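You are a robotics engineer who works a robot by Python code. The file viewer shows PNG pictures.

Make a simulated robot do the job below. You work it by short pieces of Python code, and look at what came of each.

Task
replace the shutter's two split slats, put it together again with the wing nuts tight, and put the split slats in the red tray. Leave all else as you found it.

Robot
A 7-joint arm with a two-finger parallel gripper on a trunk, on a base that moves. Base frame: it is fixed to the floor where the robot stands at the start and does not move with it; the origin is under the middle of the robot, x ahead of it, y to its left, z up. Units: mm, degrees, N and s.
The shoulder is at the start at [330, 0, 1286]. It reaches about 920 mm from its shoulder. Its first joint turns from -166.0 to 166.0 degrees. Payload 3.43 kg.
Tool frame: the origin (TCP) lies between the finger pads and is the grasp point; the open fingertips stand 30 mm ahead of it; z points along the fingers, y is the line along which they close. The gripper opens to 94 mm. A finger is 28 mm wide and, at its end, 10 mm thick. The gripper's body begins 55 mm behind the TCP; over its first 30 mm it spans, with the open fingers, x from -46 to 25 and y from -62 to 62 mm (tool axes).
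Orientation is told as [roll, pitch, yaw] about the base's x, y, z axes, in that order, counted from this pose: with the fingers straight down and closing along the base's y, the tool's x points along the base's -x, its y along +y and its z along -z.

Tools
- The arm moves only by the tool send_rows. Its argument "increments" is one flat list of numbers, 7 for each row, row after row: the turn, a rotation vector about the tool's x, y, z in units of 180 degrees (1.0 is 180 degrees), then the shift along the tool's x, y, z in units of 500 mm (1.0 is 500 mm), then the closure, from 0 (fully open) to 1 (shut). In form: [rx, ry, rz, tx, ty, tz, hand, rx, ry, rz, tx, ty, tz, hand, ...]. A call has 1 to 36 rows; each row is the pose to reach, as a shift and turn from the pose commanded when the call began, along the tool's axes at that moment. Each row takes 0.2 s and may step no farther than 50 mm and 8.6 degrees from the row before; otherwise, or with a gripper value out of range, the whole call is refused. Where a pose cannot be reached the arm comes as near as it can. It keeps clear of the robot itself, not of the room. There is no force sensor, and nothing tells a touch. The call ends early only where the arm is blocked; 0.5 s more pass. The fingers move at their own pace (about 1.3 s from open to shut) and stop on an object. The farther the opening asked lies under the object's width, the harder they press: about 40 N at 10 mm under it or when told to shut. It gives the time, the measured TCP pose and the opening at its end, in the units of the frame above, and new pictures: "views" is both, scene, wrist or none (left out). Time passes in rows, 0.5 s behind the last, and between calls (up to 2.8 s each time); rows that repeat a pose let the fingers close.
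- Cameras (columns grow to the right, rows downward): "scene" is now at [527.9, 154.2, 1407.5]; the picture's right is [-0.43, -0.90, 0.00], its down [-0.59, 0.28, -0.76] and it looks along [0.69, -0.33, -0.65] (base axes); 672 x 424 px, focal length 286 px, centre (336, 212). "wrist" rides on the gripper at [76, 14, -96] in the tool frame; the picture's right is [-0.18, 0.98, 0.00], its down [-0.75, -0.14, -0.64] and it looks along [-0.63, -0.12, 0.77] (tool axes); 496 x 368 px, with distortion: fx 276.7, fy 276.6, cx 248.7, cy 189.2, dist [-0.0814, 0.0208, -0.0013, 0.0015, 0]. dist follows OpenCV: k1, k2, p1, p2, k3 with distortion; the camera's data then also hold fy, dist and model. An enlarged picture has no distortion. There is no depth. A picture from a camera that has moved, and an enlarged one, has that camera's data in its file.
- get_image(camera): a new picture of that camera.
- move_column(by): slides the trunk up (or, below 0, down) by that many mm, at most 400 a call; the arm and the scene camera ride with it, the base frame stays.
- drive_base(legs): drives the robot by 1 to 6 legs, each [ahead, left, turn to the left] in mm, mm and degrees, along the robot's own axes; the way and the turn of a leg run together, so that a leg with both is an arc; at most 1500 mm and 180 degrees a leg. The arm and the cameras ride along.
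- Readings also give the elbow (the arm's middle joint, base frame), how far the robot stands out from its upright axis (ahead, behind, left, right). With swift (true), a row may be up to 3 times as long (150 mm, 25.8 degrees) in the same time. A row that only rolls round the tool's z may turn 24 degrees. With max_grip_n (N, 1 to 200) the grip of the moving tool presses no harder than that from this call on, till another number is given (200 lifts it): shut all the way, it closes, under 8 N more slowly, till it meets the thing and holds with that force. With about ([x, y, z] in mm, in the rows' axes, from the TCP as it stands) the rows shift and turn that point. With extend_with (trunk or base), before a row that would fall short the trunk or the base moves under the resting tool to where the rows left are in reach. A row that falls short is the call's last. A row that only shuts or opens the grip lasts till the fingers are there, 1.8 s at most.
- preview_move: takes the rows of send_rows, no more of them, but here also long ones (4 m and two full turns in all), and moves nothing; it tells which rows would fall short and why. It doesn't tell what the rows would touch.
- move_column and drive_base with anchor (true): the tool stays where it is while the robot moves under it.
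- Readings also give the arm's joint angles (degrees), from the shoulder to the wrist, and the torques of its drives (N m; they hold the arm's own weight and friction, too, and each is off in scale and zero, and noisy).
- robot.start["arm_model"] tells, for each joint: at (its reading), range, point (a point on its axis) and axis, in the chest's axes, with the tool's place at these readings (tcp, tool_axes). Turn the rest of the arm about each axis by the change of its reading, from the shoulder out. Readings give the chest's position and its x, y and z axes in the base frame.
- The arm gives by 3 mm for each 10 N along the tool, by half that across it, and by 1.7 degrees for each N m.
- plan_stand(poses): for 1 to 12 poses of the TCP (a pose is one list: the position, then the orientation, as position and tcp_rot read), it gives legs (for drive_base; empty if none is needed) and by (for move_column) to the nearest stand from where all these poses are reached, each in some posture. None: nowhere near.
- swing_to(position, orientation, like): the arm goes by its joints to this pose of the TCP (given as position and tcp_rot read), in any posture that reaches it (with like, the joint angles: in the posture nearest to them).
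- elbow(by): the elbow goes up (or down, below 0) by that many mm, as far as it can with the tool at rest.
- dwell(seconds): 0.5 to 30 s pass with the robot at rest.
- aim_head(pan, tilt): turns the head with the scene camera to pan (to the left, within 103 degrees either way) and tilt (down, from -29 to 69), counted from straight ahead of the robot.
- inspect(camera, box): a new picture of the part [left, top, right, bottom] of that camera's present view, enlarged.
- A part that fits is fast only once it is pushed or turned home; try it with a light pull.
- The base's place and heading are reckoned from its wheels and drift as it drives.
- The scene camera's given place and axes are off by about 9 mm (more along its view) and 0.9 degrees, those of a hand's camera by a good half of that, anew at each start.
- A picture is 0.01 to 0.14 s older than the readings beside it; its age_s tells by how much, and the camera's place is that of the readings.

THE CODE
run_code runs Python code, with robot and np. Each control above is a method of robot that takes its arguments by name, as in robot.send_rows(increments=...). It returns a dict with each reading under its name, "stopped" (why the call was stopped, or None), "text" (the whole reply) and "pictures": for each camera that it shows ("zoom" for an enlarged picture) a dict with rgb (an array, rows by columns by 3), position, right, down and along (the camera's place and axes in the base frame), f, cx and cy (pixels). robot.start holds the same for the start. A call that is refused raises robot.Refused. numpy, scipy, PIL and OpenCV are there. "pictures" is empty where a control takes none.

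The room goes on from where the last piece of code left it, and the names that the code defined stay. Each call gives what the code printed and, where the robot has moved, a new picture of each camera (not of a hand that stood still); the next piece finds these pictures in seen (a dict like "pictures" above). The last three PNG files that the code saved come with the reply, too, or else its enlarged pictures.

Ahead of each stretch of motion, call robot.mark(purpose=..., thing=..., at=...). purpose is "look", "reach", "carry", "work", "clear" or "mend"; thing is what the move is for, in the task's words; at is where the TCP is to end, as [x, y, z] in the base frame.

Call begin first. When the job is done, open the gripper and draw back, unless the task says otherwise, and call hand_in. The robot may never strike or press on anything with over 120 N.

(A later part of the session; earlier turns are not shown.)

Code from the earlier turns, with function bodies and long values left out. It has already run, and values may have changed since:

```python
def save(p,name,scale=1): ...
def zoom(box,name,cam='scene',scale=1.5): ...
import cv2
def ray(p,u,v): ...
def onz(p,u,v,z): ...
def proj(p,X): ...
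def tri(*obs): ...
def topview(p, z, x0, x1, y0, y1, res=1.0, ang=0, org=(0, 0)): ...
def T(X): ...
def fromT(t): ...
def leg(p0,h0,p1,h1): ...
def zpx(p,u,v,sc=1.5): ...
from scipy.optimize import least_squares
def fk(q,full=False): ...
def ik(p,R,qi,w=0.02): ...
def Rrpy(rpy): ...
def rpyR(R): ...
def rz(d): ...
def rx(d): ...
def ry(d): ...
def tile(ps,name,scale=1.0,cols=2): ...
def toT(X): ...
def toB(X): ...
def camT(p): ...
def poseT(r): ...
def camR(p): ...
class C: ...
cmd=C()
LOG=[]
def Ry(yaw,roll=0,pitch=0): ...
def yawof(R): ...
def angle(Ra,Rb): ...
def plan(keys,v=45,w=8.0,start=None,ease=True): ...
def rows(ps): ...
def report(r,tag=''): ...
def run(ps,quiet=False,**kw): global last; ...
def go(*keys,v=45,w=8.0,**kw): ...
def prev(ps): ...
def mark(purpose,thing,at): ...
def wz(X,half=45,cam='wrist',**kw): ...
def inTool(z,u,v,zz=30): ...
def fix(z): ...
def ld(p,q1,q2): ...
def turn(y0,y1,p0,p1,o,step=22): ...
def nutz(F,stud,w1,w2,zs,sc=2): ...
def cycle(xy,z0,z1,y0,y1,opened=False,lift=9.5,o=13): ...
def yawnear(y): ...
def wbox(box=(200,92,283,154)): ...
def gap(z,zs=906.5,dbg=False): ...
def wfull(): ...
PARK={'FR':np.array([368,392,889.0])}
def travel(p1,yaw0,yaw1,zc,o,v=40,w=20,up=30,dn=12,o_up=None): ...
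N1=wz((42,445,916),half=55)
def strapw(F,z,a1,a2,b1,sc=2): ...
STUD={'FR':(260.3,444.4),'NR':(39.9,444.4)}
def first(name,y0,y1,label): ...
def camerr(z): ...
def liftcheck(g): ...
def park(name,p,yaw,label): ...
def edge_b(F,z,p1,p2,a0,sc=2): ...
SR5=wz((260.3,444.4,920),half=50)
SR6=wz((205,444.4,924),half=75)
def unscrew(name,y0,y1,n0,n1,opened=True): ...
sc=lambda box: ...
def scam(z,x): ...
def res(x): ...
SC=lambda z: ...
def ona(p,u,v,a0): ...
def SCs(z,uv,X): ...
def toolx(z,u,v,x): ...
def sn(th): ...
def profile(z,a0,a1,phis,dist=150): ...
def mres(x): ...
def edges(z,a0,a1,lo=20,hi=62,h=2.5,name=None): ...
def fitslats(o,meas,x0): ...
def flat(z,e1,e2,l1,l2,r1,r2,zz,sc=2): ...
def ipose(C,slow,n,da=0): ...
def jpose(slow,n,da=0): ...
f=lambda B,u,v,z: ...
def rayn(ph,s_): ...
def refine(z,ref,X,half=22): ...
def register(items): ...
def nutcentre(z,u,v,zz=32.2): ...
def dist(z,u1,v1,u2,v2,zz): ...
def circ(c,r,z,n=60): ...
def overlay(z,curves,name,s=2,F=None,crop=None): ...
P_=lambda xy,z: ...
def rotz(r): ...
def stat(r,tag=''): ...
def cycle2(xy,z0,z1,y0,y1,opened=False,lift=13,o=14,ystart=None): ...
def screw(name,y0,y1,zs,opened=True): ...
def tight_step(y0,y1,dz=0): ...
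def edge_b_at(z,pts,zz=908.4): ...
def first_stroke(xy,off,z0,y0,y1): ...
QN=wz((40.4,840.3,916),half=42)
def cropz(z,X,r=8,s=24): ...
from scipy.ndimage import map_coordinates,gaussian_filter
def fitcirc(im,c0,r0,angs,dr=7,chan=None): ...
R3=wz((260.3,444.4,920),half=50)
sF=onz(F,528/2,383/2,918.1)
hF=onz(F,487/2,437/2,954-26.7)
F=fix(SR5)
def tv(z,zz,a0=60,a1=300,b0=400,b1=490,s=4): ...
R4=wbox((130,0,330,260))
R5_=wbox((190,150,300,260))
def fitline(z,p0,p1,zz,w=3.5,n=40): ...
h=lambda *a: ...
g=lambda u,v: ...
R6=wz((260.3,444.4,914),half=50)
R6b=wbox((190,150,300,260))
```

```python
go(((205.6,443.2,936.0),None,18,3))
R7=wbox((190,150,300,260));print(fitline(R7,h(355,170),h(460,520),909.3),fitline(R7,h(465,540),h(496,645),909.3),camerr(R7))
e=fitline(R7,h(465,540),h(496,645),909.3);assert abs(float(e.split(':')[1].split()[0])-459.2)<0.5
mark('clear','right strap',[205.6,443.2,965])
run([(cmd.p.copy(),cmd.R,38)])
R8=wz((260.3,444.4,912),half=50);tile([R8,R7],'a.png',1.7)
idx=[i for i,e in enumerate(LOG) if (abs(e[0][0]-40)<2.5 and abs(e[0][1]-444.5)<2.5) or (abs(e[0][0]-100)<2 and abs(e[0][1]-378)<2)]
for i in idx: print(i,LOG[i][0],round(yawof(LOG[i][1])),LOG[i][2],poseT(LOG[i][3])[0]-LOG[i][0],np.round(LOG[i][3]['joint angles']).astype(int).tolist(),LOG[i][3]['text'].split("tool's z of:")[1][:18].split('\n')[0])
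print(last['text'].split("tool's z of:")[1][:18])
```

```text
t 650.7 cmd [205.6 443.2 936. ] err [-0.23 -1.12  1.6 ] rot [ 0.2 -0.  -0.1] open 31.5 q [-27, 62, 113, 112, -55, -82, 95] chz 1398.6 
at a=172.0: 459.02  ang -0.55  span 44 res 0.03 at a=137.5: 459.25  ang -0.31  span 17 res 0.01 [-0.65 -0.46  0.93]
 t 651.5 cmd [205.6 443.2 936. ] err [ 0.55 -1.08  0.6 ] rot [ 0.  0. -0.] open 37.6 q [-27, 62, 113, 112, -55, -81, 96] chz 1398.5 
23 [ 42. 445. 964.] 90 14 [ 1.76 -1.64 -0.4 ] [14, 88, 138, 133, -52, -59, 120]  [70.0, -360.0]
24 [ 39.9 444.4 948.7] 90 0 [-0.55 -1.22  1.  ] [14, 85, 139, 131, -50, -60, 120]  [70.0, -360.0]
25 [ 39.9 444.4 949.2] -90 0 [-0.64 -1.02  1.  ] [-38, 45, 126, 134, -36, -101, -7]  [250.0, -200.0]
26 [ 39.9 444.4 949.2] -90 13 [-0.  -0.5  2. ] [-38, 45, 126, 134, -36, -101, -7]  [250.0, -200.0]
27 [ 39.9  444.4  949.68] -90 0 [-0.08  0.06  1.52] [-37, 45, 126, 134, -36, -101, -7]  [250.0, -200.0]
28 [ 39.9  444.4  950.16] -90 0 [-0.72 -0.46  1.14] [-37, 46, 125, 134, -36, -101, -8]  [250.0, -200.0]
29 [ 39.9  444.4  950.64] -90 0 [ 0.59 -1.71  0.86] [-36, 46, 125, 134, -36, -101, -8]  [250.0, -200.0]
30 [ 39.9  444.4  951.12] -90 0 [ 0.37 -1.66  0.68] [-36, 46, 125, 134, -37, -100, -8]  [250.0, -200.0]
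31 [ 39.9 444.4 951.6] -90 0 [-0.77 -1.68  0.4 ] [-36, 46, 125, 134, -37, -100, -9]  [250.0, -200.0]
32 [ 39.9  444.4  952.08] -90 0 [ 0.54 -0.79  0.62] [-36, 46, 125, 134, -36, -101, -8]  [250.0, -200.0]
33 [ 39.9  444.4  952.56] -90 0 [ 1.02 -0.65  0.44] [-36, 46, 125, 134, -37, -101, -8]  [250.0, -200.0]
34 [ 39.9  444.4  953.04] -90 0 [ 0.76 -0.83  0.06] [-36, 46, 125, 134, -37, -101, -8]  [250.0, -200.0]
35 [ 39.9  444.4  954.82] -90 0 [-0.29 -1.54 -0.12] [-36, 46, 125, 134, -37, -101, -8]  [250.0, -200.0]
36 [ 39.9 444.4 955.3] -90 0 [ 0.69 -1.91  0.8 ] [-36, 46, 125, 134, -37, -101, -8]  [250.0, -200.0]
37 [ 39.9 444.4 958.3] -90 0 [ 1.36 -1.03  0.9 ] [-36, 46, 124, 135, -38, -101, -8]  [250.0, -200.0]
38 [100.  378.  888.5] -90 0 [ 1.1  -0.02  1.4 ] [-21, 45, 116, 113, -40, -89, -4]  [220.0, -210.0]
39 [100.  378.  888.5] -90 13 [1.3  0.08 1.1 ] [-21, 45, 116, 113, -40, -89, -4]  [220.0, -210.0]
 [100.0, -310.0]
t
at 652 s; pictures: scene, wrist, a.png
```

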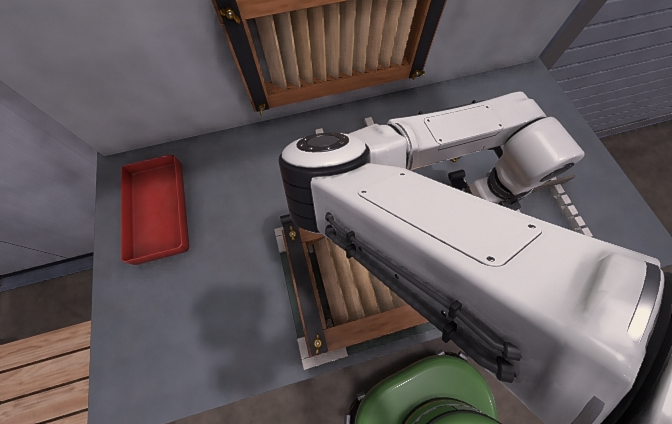

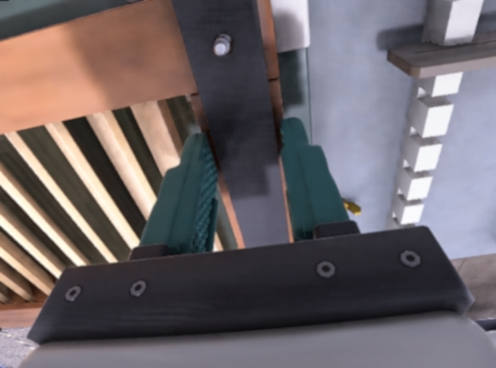

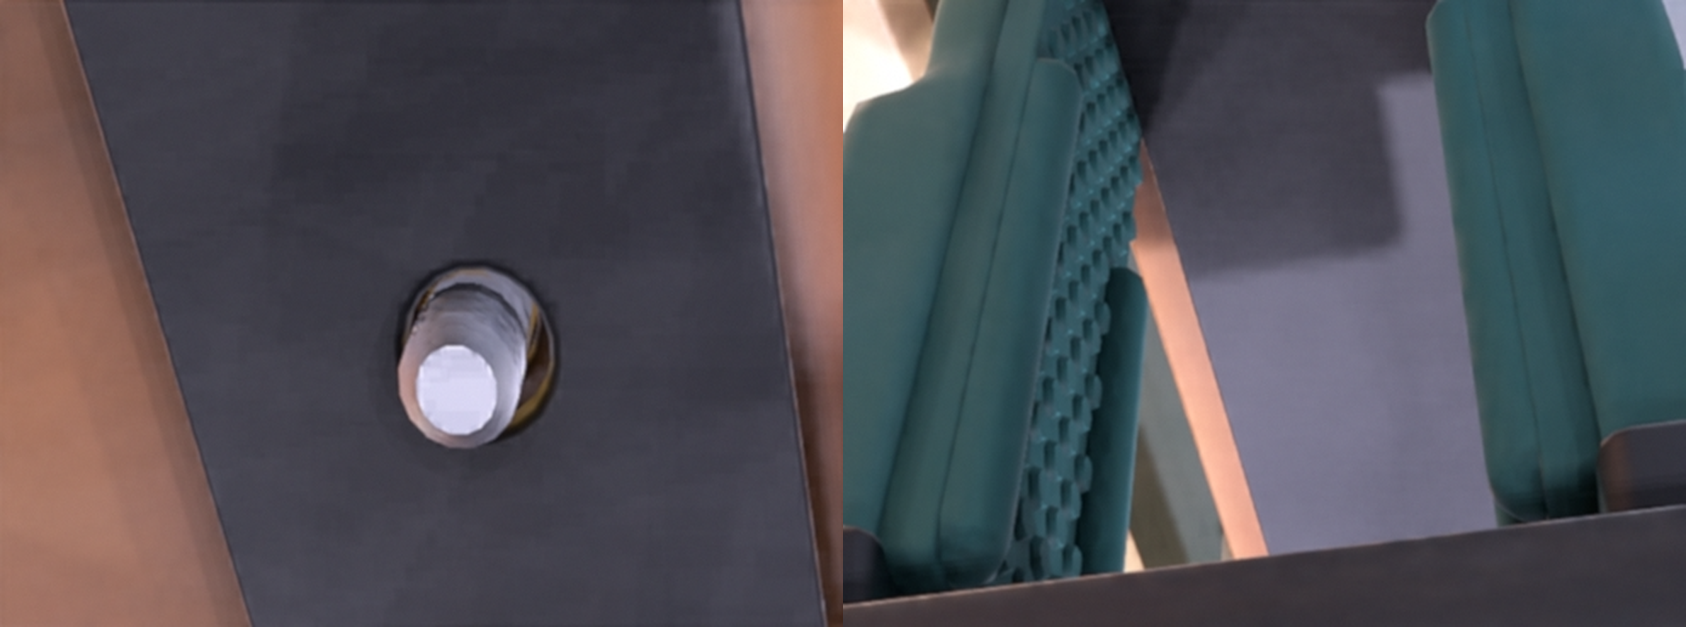

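```python
p0=cmd.p.copy();t=np.array([100,378,900.]);mark('reach','near-right wing nut',PARK['NR'])
ps=plan([(p0+[0,0,12],None,38,10),(p0+[-4,-4,30],Ry(-176),34,20),((112,385,966),Ry(-98),16),((100,378,940),Ry(-90),14,24),(t,None,14,18)],v=40,w=8.3)
txt=robot.preview_move(increments=rows(ps))['text'];print(len(ps),txt);assert txt.startswith('every')
run(ps)
Q13=wz((100,378,858),half=42);save(Q13,'a.png',2);print(camerr(Q13))
```

```text
16 every row is in reach
 t 655.3 cmd [100. 378. 900.] err [-1.59 -1.24  0.9 ] rot [-0.2 -0.1 -0.1] open 13.3 q [-25, 41, 114, 115, -37, -94, 0] chz 1398.2 
[-1.72 -1.88 -1.18]
at 655 s; pictures: scene, wrist, a.png
```

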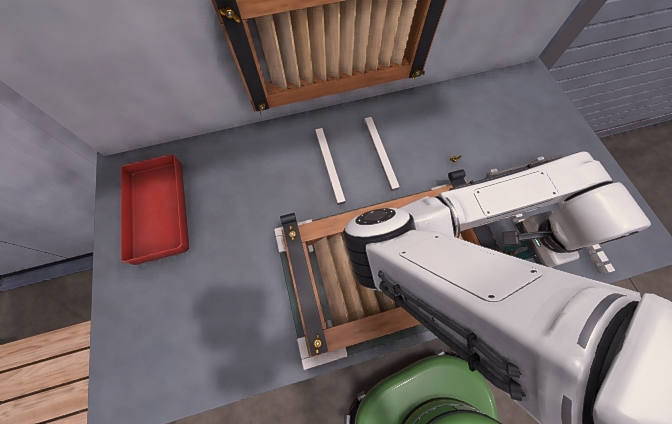

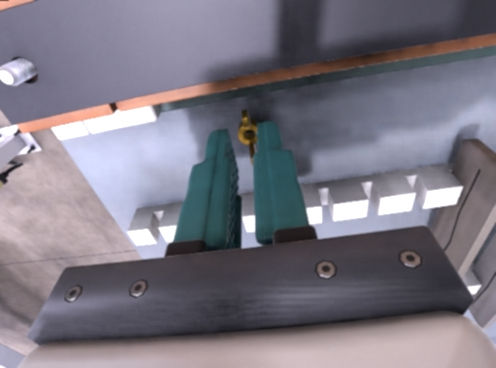

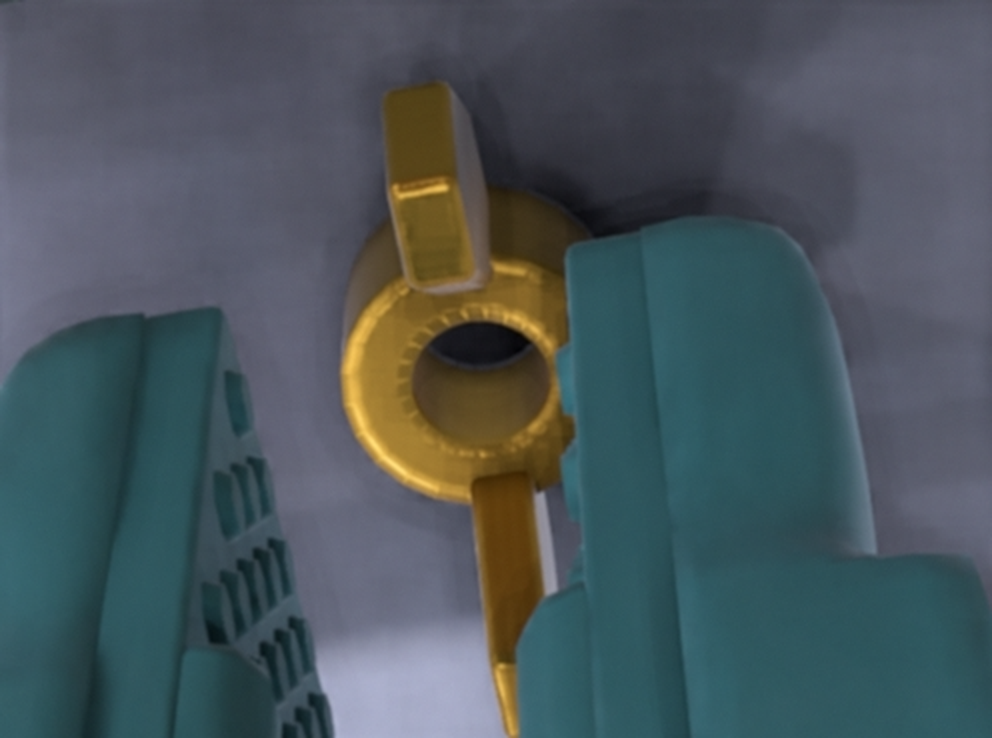

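```python
c=onz(fix(Q13),481/2,383/2,857.2);print(c)
assert np.linalg.norm(c[:2]-[100,378])<3
p=np.array([c[0],c[1],889.0])
ps=plan([(p+[0,0,4],None,14,8),(p,None,14,4)])+[(p,cmd.R,0)]
run(ps);Q14=wbox((200,86,283,148))
assert 1.2<last['opening']<3.6
t=np.array([40.0,444.4,972]);mark('carry','near-right wing nut',[40,444.4,953])
ps=plan([(p+[0,0,10],None,None,10),((p[0]-1,p[1]+1,955),Ry(-78),None,30),((70,412,984),Ry(-38),None,30),((41,443,982),Ry(0),None,25),(t,None,None,8)],w=8.3)
txt=robot.preview_move(increments=rows(ps))['text'];print(len(ps),txt);assert txt.startswith('every')
run(ps)
Q15=wz((40,444.4,912),half=30);c=STUD['NR']
overlay(Q15,[(circ(c,2.9,909.1),(255,0,0)),(circ(c,2.0,918.1),(0,255,0))],'a.png');save(Q14,'b.png',1.5);print(camerr(Q15))
```

```text
[101.64 378.74 857.2 ]
 t 656.7 cmd [101.64 378.74 889.  ] err [-1.19 -1.77  1.1 ] rot [-0.2  0.  -0.1] open 2.1 q [-25, 41, 115, 114, -37, -93, 1] chz 1398.2 
15 every row is in reach
 t 660.0 cmd [ 40.  444.4 972. ] err [-1.73  0.99  0.8 ] rot [-0.1 -0.1 -0. ] open 2.0 q [-29, 51, 122, 136, -42, -100, -106] chz 1398.3 
[-0.14  0.02  0.6 ]
at 660 s; pictures: scene, wrist, a.png, b.png
```

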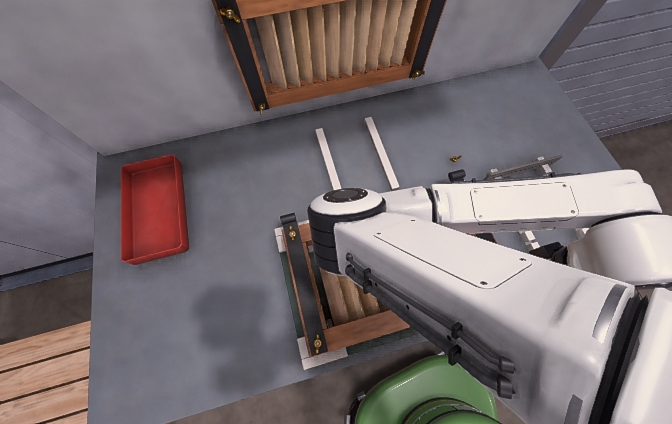

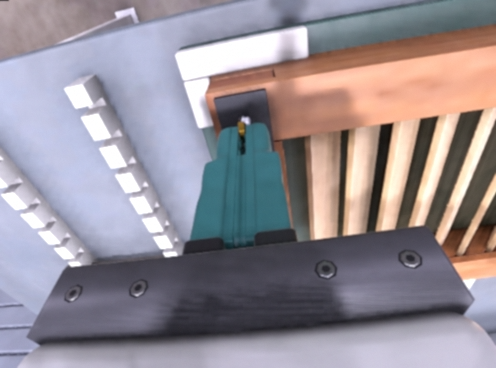

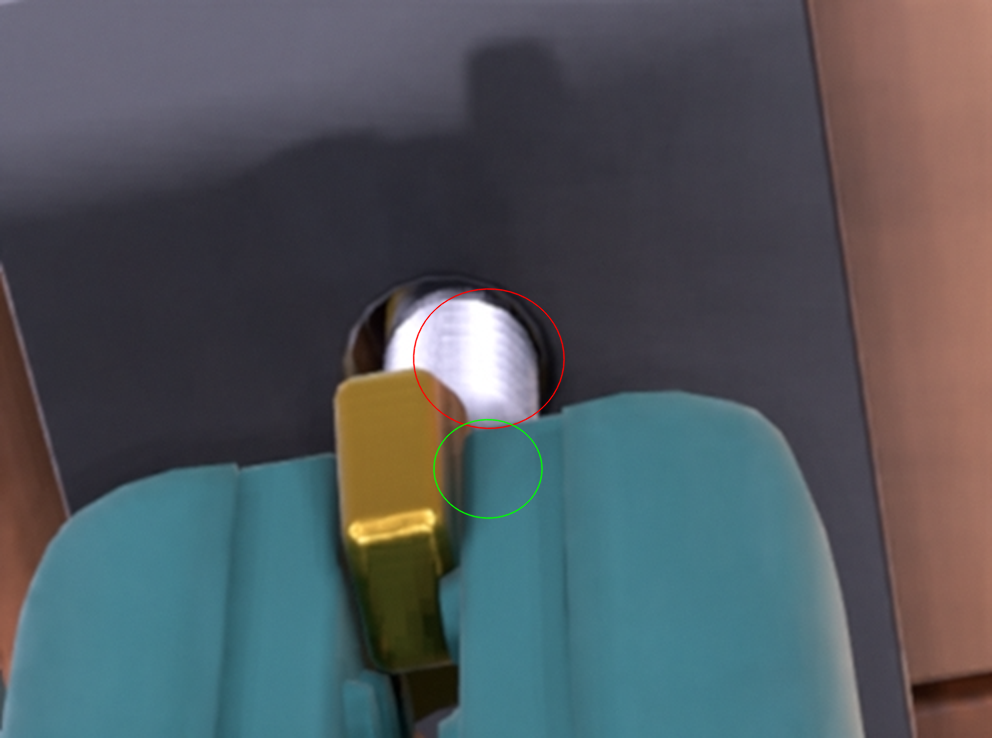

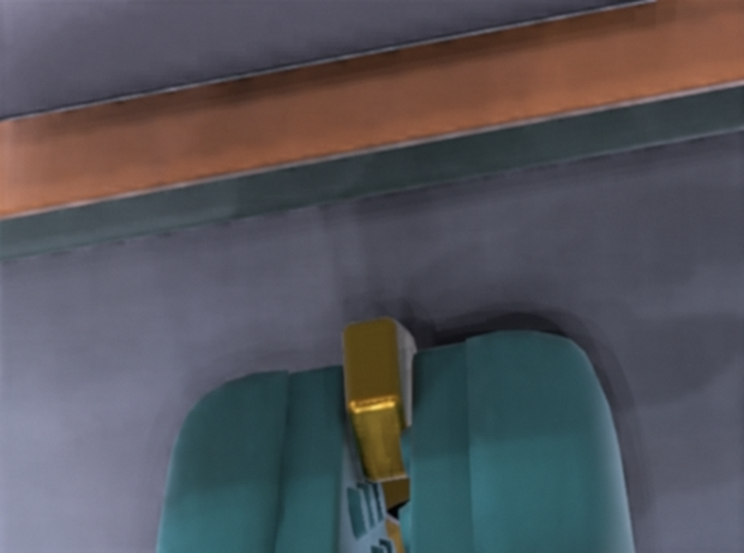

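```python
STUD['NR']=(40.4,443.5);xy=STUD['NR'];mark('work','near-right wing nut',P_(xy,948.3))
off=(-0.5,0);q=P_(xy,0)-Ry(0)@np.array([off[0],0,0])
go((q+[0,0,962],None,0,7),(q+[0,0,957.5],None,0,4),(q+[0,0,952.8],None,0,2.5))
gb=wbox((200,86,283,148));ez=(camerr(gb)[2]+poseT(last)[0][2]-cmd.p[2])/2;print(camerr(gb),ez)
Q16=wz((40,444.4,912),half=30)
ps=first_stroke(xy,off,952.4,0,-200);print(robot.preview_move(increments=rows(ps))['text'])
tile([gb,Q16],'a.png',1.6)
```

```text
t 661.5 cmd [ 39.9 443.5 952.8] err [0.6  0.19 1.3 ] rot [-0.2 -0.1 -0.1] open 2.0 q [-29, 51, 124, 134, -40, -97, -105] chz 1398.3 
[-0.22  0.55  1.56] 1.4310932469763884
would fall short: row 10, 11 (row 10: joint 3, 6, 7 at its end (1 is at the shoulder); short by 1.0 mm and 58.0 degrees; another posture of the arm reaches the last pose; with extend_with the robot looks for a place from which the rows are in reach)
at 662 s; pictures: scene, wrist, a.png
```

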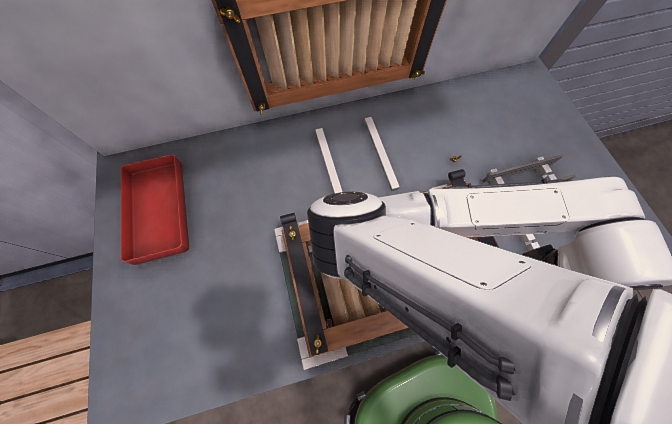

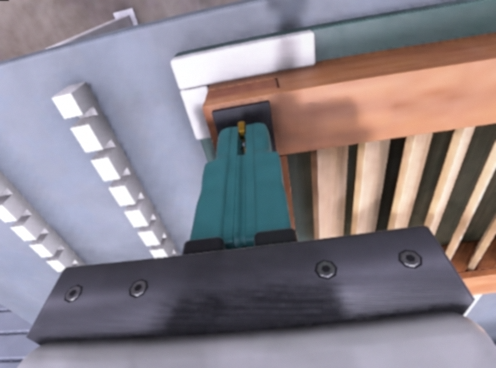

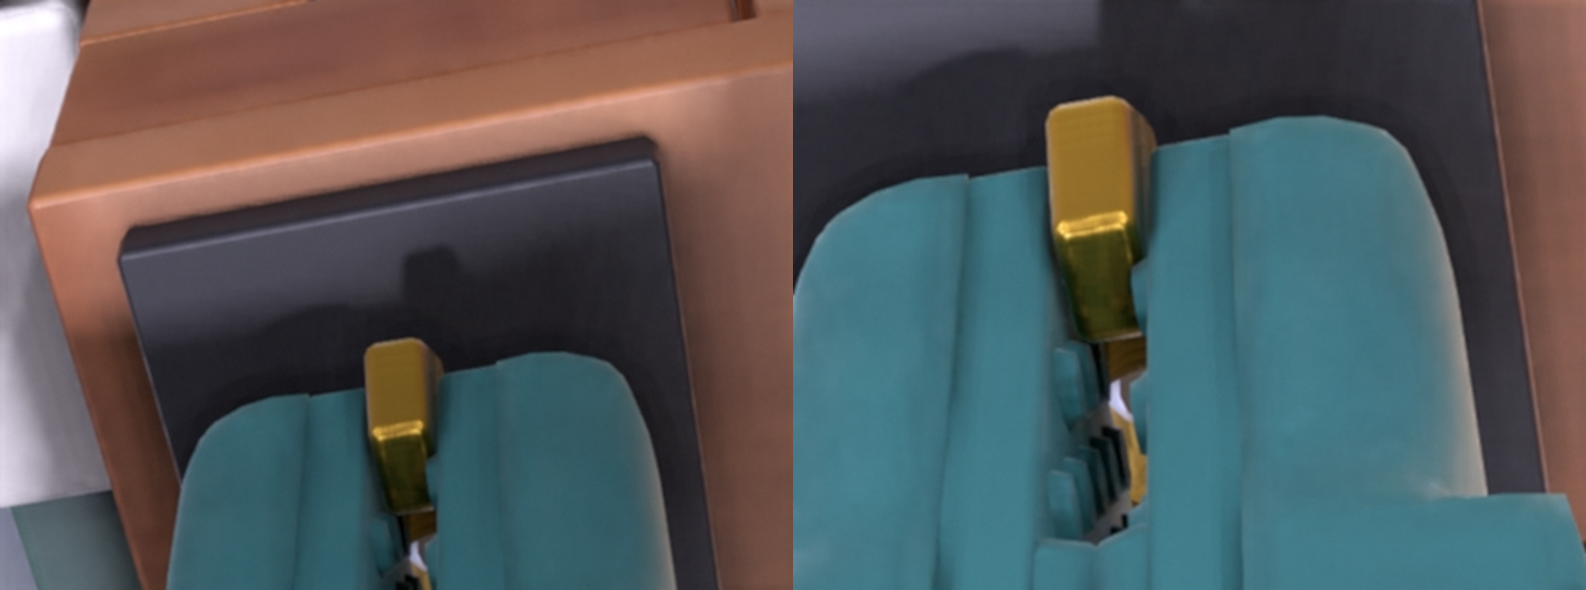

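```python
def rowsU(ps):
    inc=np.array(rows(ps)).reshape(-1,7);prev_=np.zeros(3)
    for k in range(len(inc)):
        v=inc[k,:3];n=np.linalg.norm(v)
        if n>1e-6:
            c=[v,v-2*v/n,v+2*v/n];inc[k,:3]=min(c,key=lambda x:np.linalg.norm(x-prev_))
        prev_=inc[k,:3].copy()
    return [float(x) for x in inc.ravel()]
def pv(ps):
    t=robot.preview_move(increments=rowsU(ps))['text'];print(len(ps),t);return t.startswith('every')
assert pv(ps)
r=run(ps,swift=True);g,ez=stat(r)
r=run([(cmd.p.copy(),cmd.R,14)],quiet=True)
Q17=wz((40.4,443.5,918),half=42);tile([g,Q17],'a.png',1.6)
```

```text
11 every row is in reach
 t 664.1 cmd [ 40.87 443.33 952.  ] err [-1.01  0.35  1.4 ] rot [ 0.2   0.25 -0.1 ] open 2.0 q [19, 90, 141, 132, -51, -55, 45] chz 1396.6 
 open 2.0 ez 0.9 rz -0.1 [19, 90, 141, 132, -51, -55, 45] tq 0.3 t 664.1
at 665 s; pictures: scene, wrist, a.png
```

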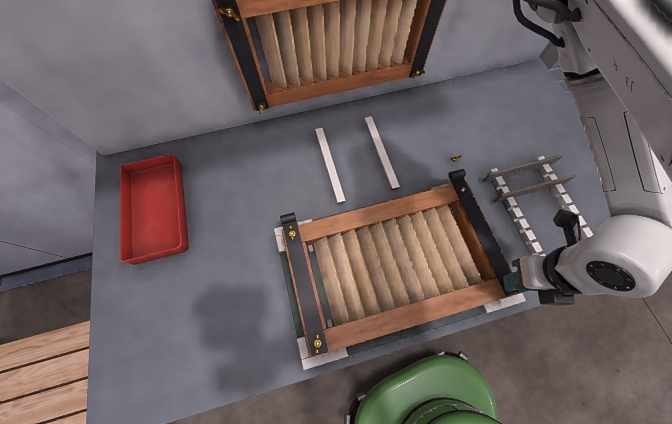

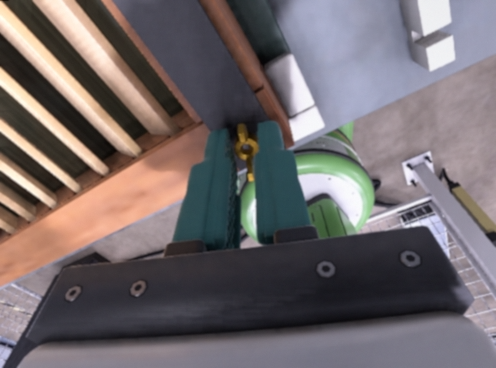

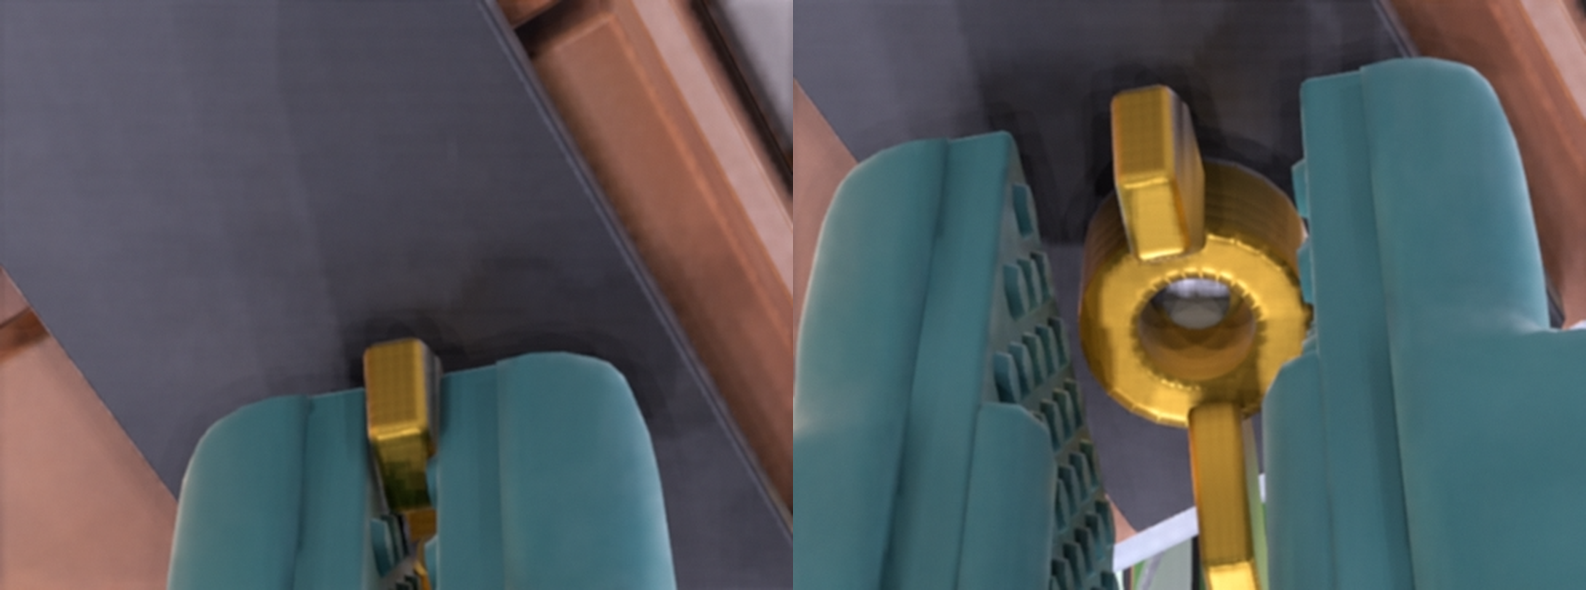

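```python
assert pv(cycle2(xy,952.7,952.2,-20,-200,opened=True))
g=screw('NR',-20,-200,[952.7-0.5*k for k in range(8)]);save(g,'a.png',1.5)
```

```text
22 every row is in reach
952.7 open 2.2 ez 0.1 rz -0.1 [18, 88, 140, 132, -50, -57, 46] tq 0.34 t 670.6
952.2 open 2.2 ez -1.2 rz -0.0 [18, 89, 140, 132, -50, -56, 46] tq 0.37 t 676.9
951.7 open 2.2 ez -0.7 rz -0.1 [18, 89, 140, 132, -50, -56, 46] tq 0.36 t 683.0
951.2 open 2.2 ez -0.6 rz -0.2 [18, 88, 141, 132, -50, -56, 46] tq 0.49 t 689.5
950.7 open 2.2 ez -0.5 rz 0.2 [19, 89, 140, 132, -50, -56, 45] tq 0.21 t 696.2
950.2 open 2.2 ez 0.1 rz -0.1 [19, 88, 141, 131, -50, -56, 46] tq 0.39 t 702.5
949.7 open 2.2 ez 0.8 rz -0.0 [18, 88, 140, 132, -50, -57, 46] tq 0.41 t 708.7
949.2 open 2.2 ez 0.6 rz 0.1 [19, 89, 141, 131, -50, -56, 45] tq 0.48 t 714.9
at 715 s; pictures: scene, wrist, a.png
```

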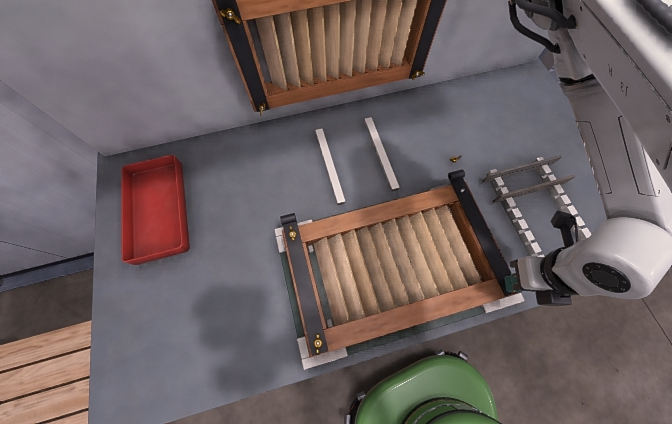

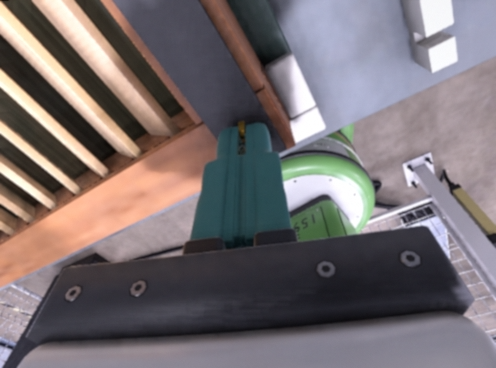

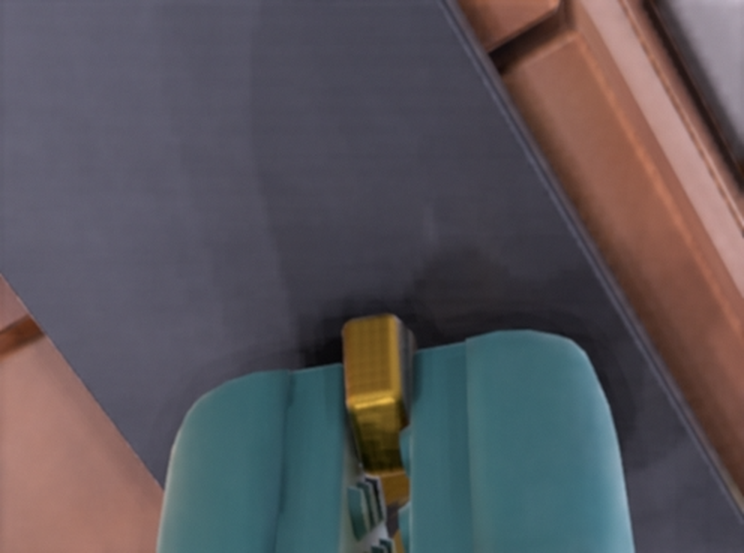

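```python
ps=cycle2(xy,948.6,948.1,-20,-245,ystart=-200)
assert pv(ps+turn(-245,-295,ps[-1][0],ps[-1][0],0))
r=run(ps,quiet=True);g,ez=stat(r)
def finish(y,target=0.95,ymin=-1e9):
    r=last
    for k in range(4):
        T=0.5*((r['joint torques'][6]-0.37)+rotz(r)/1.7)
        print('  torque ~%.2f'%T)
        if T>target-0.1 or r['opening']>3.1: break
        d=min(45,max(8,(target-T)/0.014)) if T>0.2 else 35
        if y-d<ymin: print('out of room');break
        r=tight_step(y,y-d);y-=d
    return y
yN=finish(-245,ymin=-310);g,ez=stat(last);save(g,'a.png',1.5)
```

```text
29 every row is in reach
 t 721.8 cmd [ 40.4 443.5 948.1] err [11.23 -4.49  3.3 ] rot [-0.42 -2.02  4.92] open 8.6 q [19, 89, 140, 131, -50, -57, 85] chz 1397.3 STOP stopped in row 25: the arm was blocked; the commanded pose is now the measured one
clock: 721.8
position: [1004.4, -72.9, 951.4]
tcp_rot: [-1.6, 1.3, 67.1]
opening: 8.6
joint angles: [18.7, 89.4, 140.5, 131.2, -49.5, -56.7, 85.4]
joint torques: [3.59, 11.02, -4.06, 5.73, -1.38, 0.97, 0.48]
elbow: [1213.7, -209.6, 1364.5]
joints allow a turn about the tool's z of: [100.0, -350.0]
trunk travel left (down, up): [-593.0, 17.0]
robot x, y, heading: [821.6, 354.8, -43.7]
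stands out: [753.0, 450.0, 332.0, 342.0]
chest position: [1064.6, 127.4, 1397.3]
chest axes: [[0.7224, -0.6915, -0.0004], [0.6915, 0.7224, 0.0001], [0.0002, -0.0003, 1.0]]
head pan, tilt: [-24.9, 68.7]
stopped in row 25: the arm was blocked; the commanded pose is now the measured one
Traceback (most recent call last):
  File "code171", line 3, in <module>
    r=run(ps,quiet=True);g,ez=stat(r)
  File "code19", line 45, in run
    if r['stopped']: print(r['text']);raise RuntimeError('stopped')
                                      ^^^^^^^^^^^^^^^^^^^^^^^^^^^^^
RuntimeError: stopped
at 722 s; pictures: scene, wrist
```

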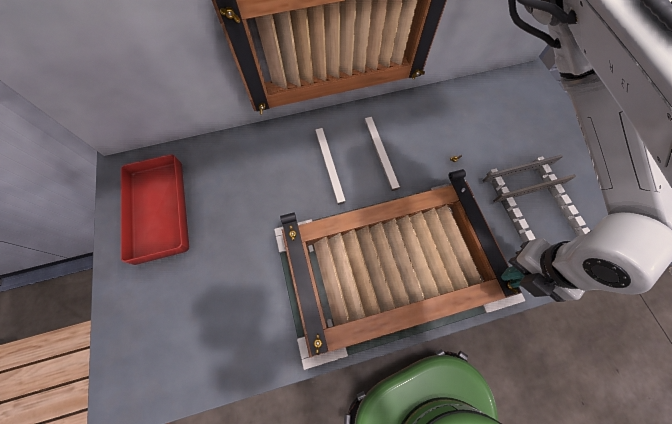

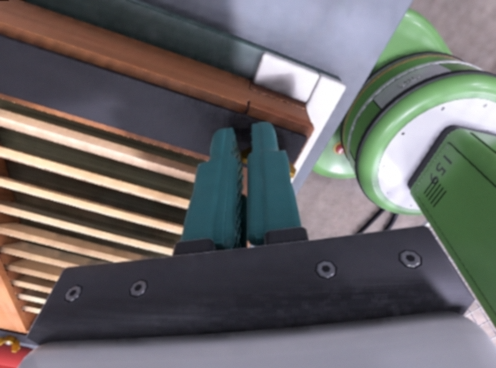

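```python
pm,Rm=poseT(last);print(pm,yawof(Rm),last['joint torques'])
cmd.p,cmd.R=pm.copy(),Rm.copy()
U1=wbox((190,100,320,200));save(U1,'a.png',2)
U2=sc((480,250,560,310));save(U2,'b.png',1.5)
U3=sc((260,150,540,380));save(U3,'c.png',2)
```

```text
[ 51.63 439.01 951.4 ] 119.89999999999999 [3.59, 11.02, -4.06, 5.73, -1.38, 0.97, 0.48]
at 722 s; pictures: a.png, b.png, c.png
```

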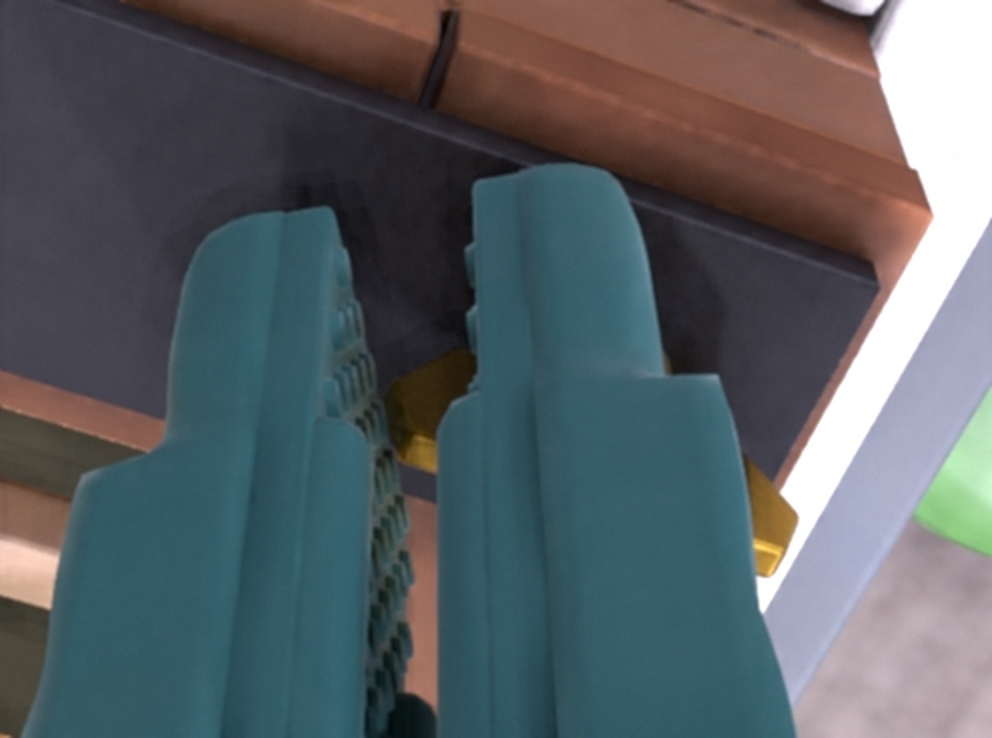

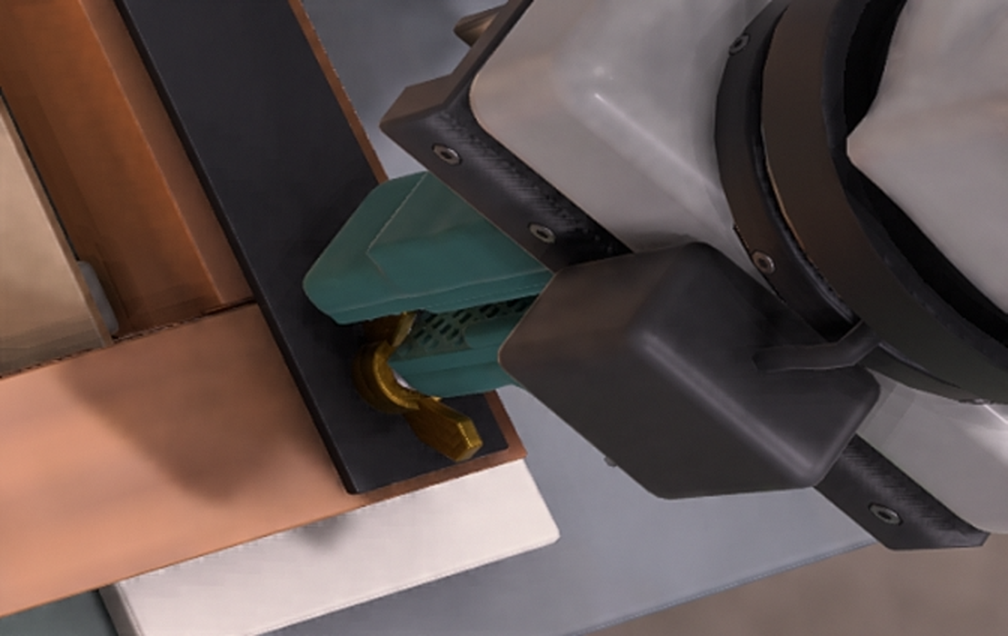

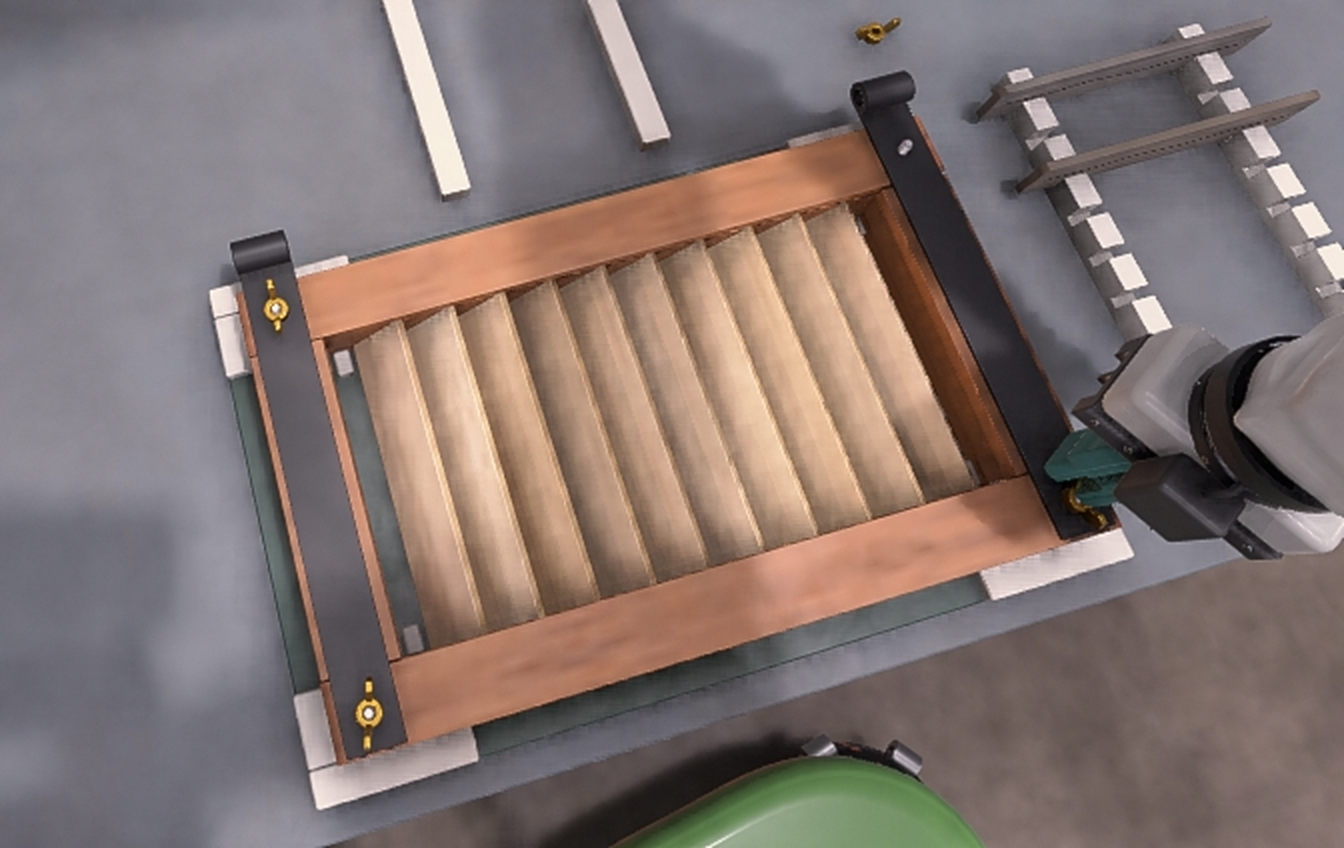

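```python
F=fix(U1|{'cmd':(cmd.p.copy(),cmd.R.copy(),8.6)})
w1=onz(F,415/2,455/2,925);w2=onz(F,768/2,568/2,925);print(w1,w2,np.degrees(np.arctan2(*(w1-w2)[[1,0]])))
t=P_(xy,966);mark('mend','near-right wing nut',t)
p0=cmd.p.copy();R_0=cmd.R.copy()
ps=[(p0,R_0,10.5),(p0+[0,0,4],R_0,10.5),(p0+[0,0,11],R_0,11)]
ps+=plan([(P_(xy,968),Ry(-232),14)],v=8,w=6,start=ps[-1])
ps+=turn(-232,-185,P_(xy,968),P_(xy,968),14)
assert pv(ps)
run(ps)
U4=wz((40.4,443.5,918),half=42);save(U4,'a.png',2);print(camerr(U4))
```

```text
[ 52.2  444.86 925.  ] [ 23.8  445.15 925.  ] -0.5792414546309878
9 every row is in reach
 t 724.6 cmd [ 40.4 443.5 968. ] err [-1.71 -1.2  -0.6 ] rot [-0.06  0.51  0.1 ] open 14.1 q [2, 79, 131, 134, -52, -70, 47] chz 1397.4 
[-2.13 -0.83 -0.98]
at 725 s; pictures: scene, wrist, a.png
```

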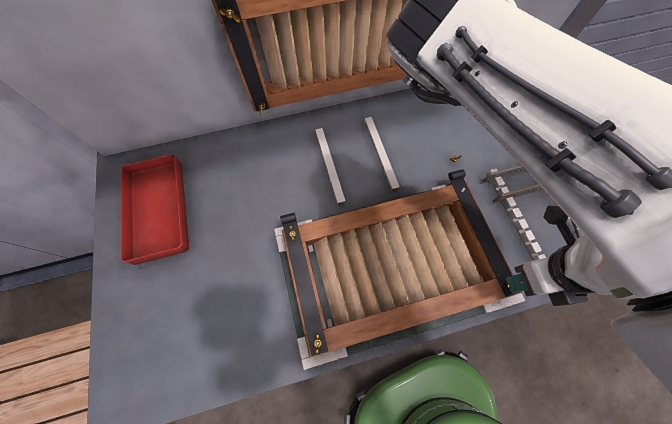

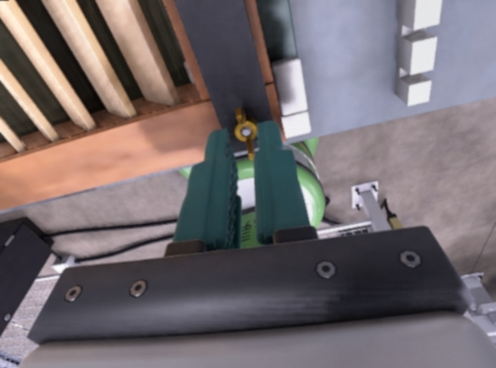

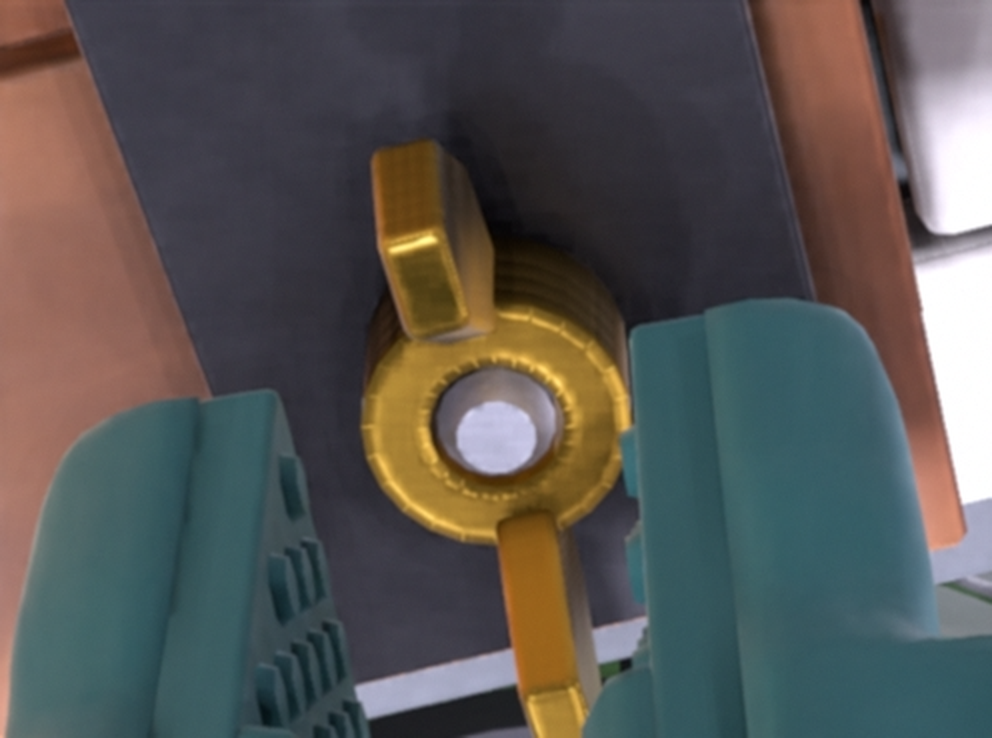

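```python
F=fix(U4);sT=onz(F,496/2,437/2,918.1);w1=onz(F,410/2,240/2,925.1);print(sT,w1,np.degrees(np.arctan2(*(w1-sT)[[1,0]])),np.linalg.norm((w1-sT)[:2]))
tile([cropz(U4,(sT[0],sT[1],916)),cropz(N1,(40,444.5,916)),cropz(QN,(40.4,840.3,915.3))],'a.png',1.4,cols=3)
```

```text
[ 39.42 444.56 918.1 ] [ 53.79 444.49 925.1 ] -0.28047261207882623 14.373140748505255
at 725 s; pictures: a.png
```

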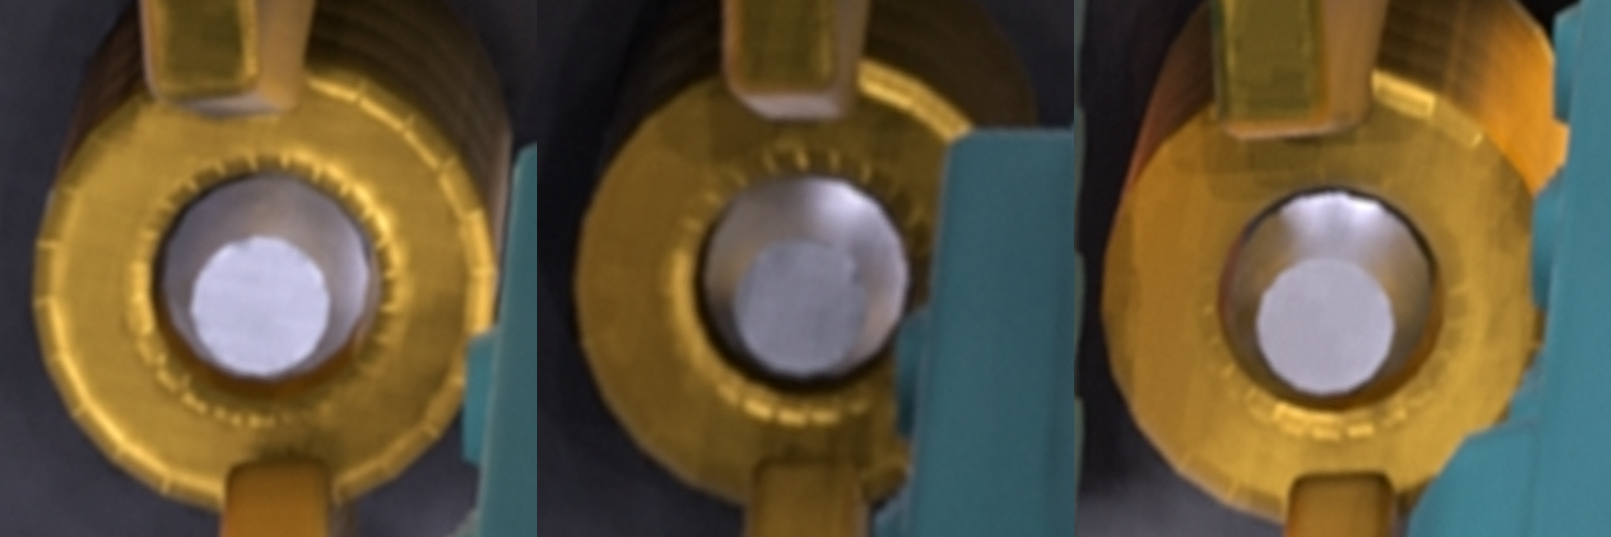

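```python
STUD['NR']=(39.8,444.2);xy=STUD['NR'];mark('work','near-right wing nut',P_(xy,948.2))
ps=plan([(P_(xy,953),Ry(-180.3),14,8),(P_(xy,948.2),None,14,4)]);ps.append((ps[-1][0],ps[-1][1],0))
r=run(ps);g0_,ez=stat(r)
assert 1.2<r['opening']<3.2
r=tight_step(-180.3,-188);g,ez=stat(r);tile([g0_,g],'a.png',1.5)
```

```text
t 726.4 cmd [ 39.8 444.2 948.2] err [-1.25 -1.41  1.1 ] rot [-0.4  0.1 -0.1] open 4.9 q [1, 76, 132, 132, -49, -70, 44] chz 1397.5 
 open 4.9 ez 0.8 rz -0.1 [1, 76, 132, 132, -49, -70, 44] tq 0.36 t 726.4
Traceback (most recent call last):
  File "code175", line 4, in <module>
    assert 1.2<r['opening']<3.2
           ^^^^^^^^^^^^^^^^^^^^
AssertionError
at 726 s; pictures: scene, wrist, 830_zoom.png
```

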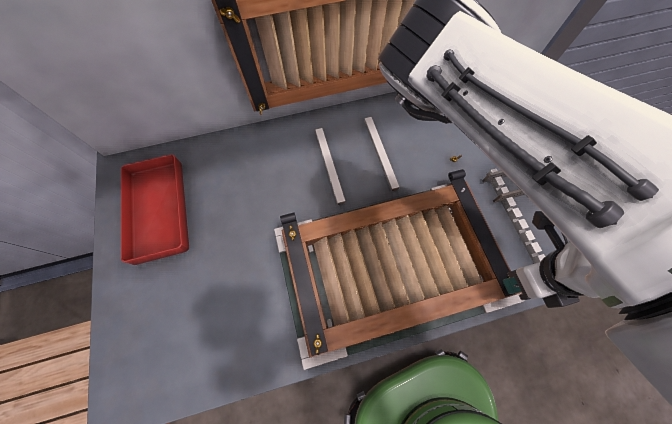

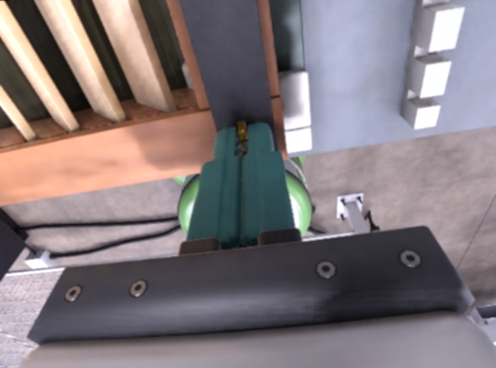

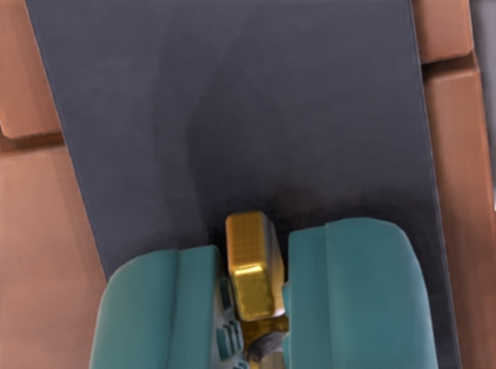

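```python
r=run([(P_(xy,949.8),cmd.R,0),(P_(xy,949.8),cmd.R,0)]);g0_,ez=stat(r);save(g0_,'a.png',1.5)
```

```text
t 726.9 cmd [ 39.8 444.2 949.8] err [-1.19 -1.34 -0.1 ] rot [-0.4  0.   0. ] open 4.8 q [1, 76, 132, 132, -49, -70, 44] chz 1397.4 
 open 4.8 ez -1.0 rz 0.0 [1, 76, 132, 132, -49, -70, 44] tq 0.39 t 726.9
at 727 s; pictures: scene, wrist, a.png
```

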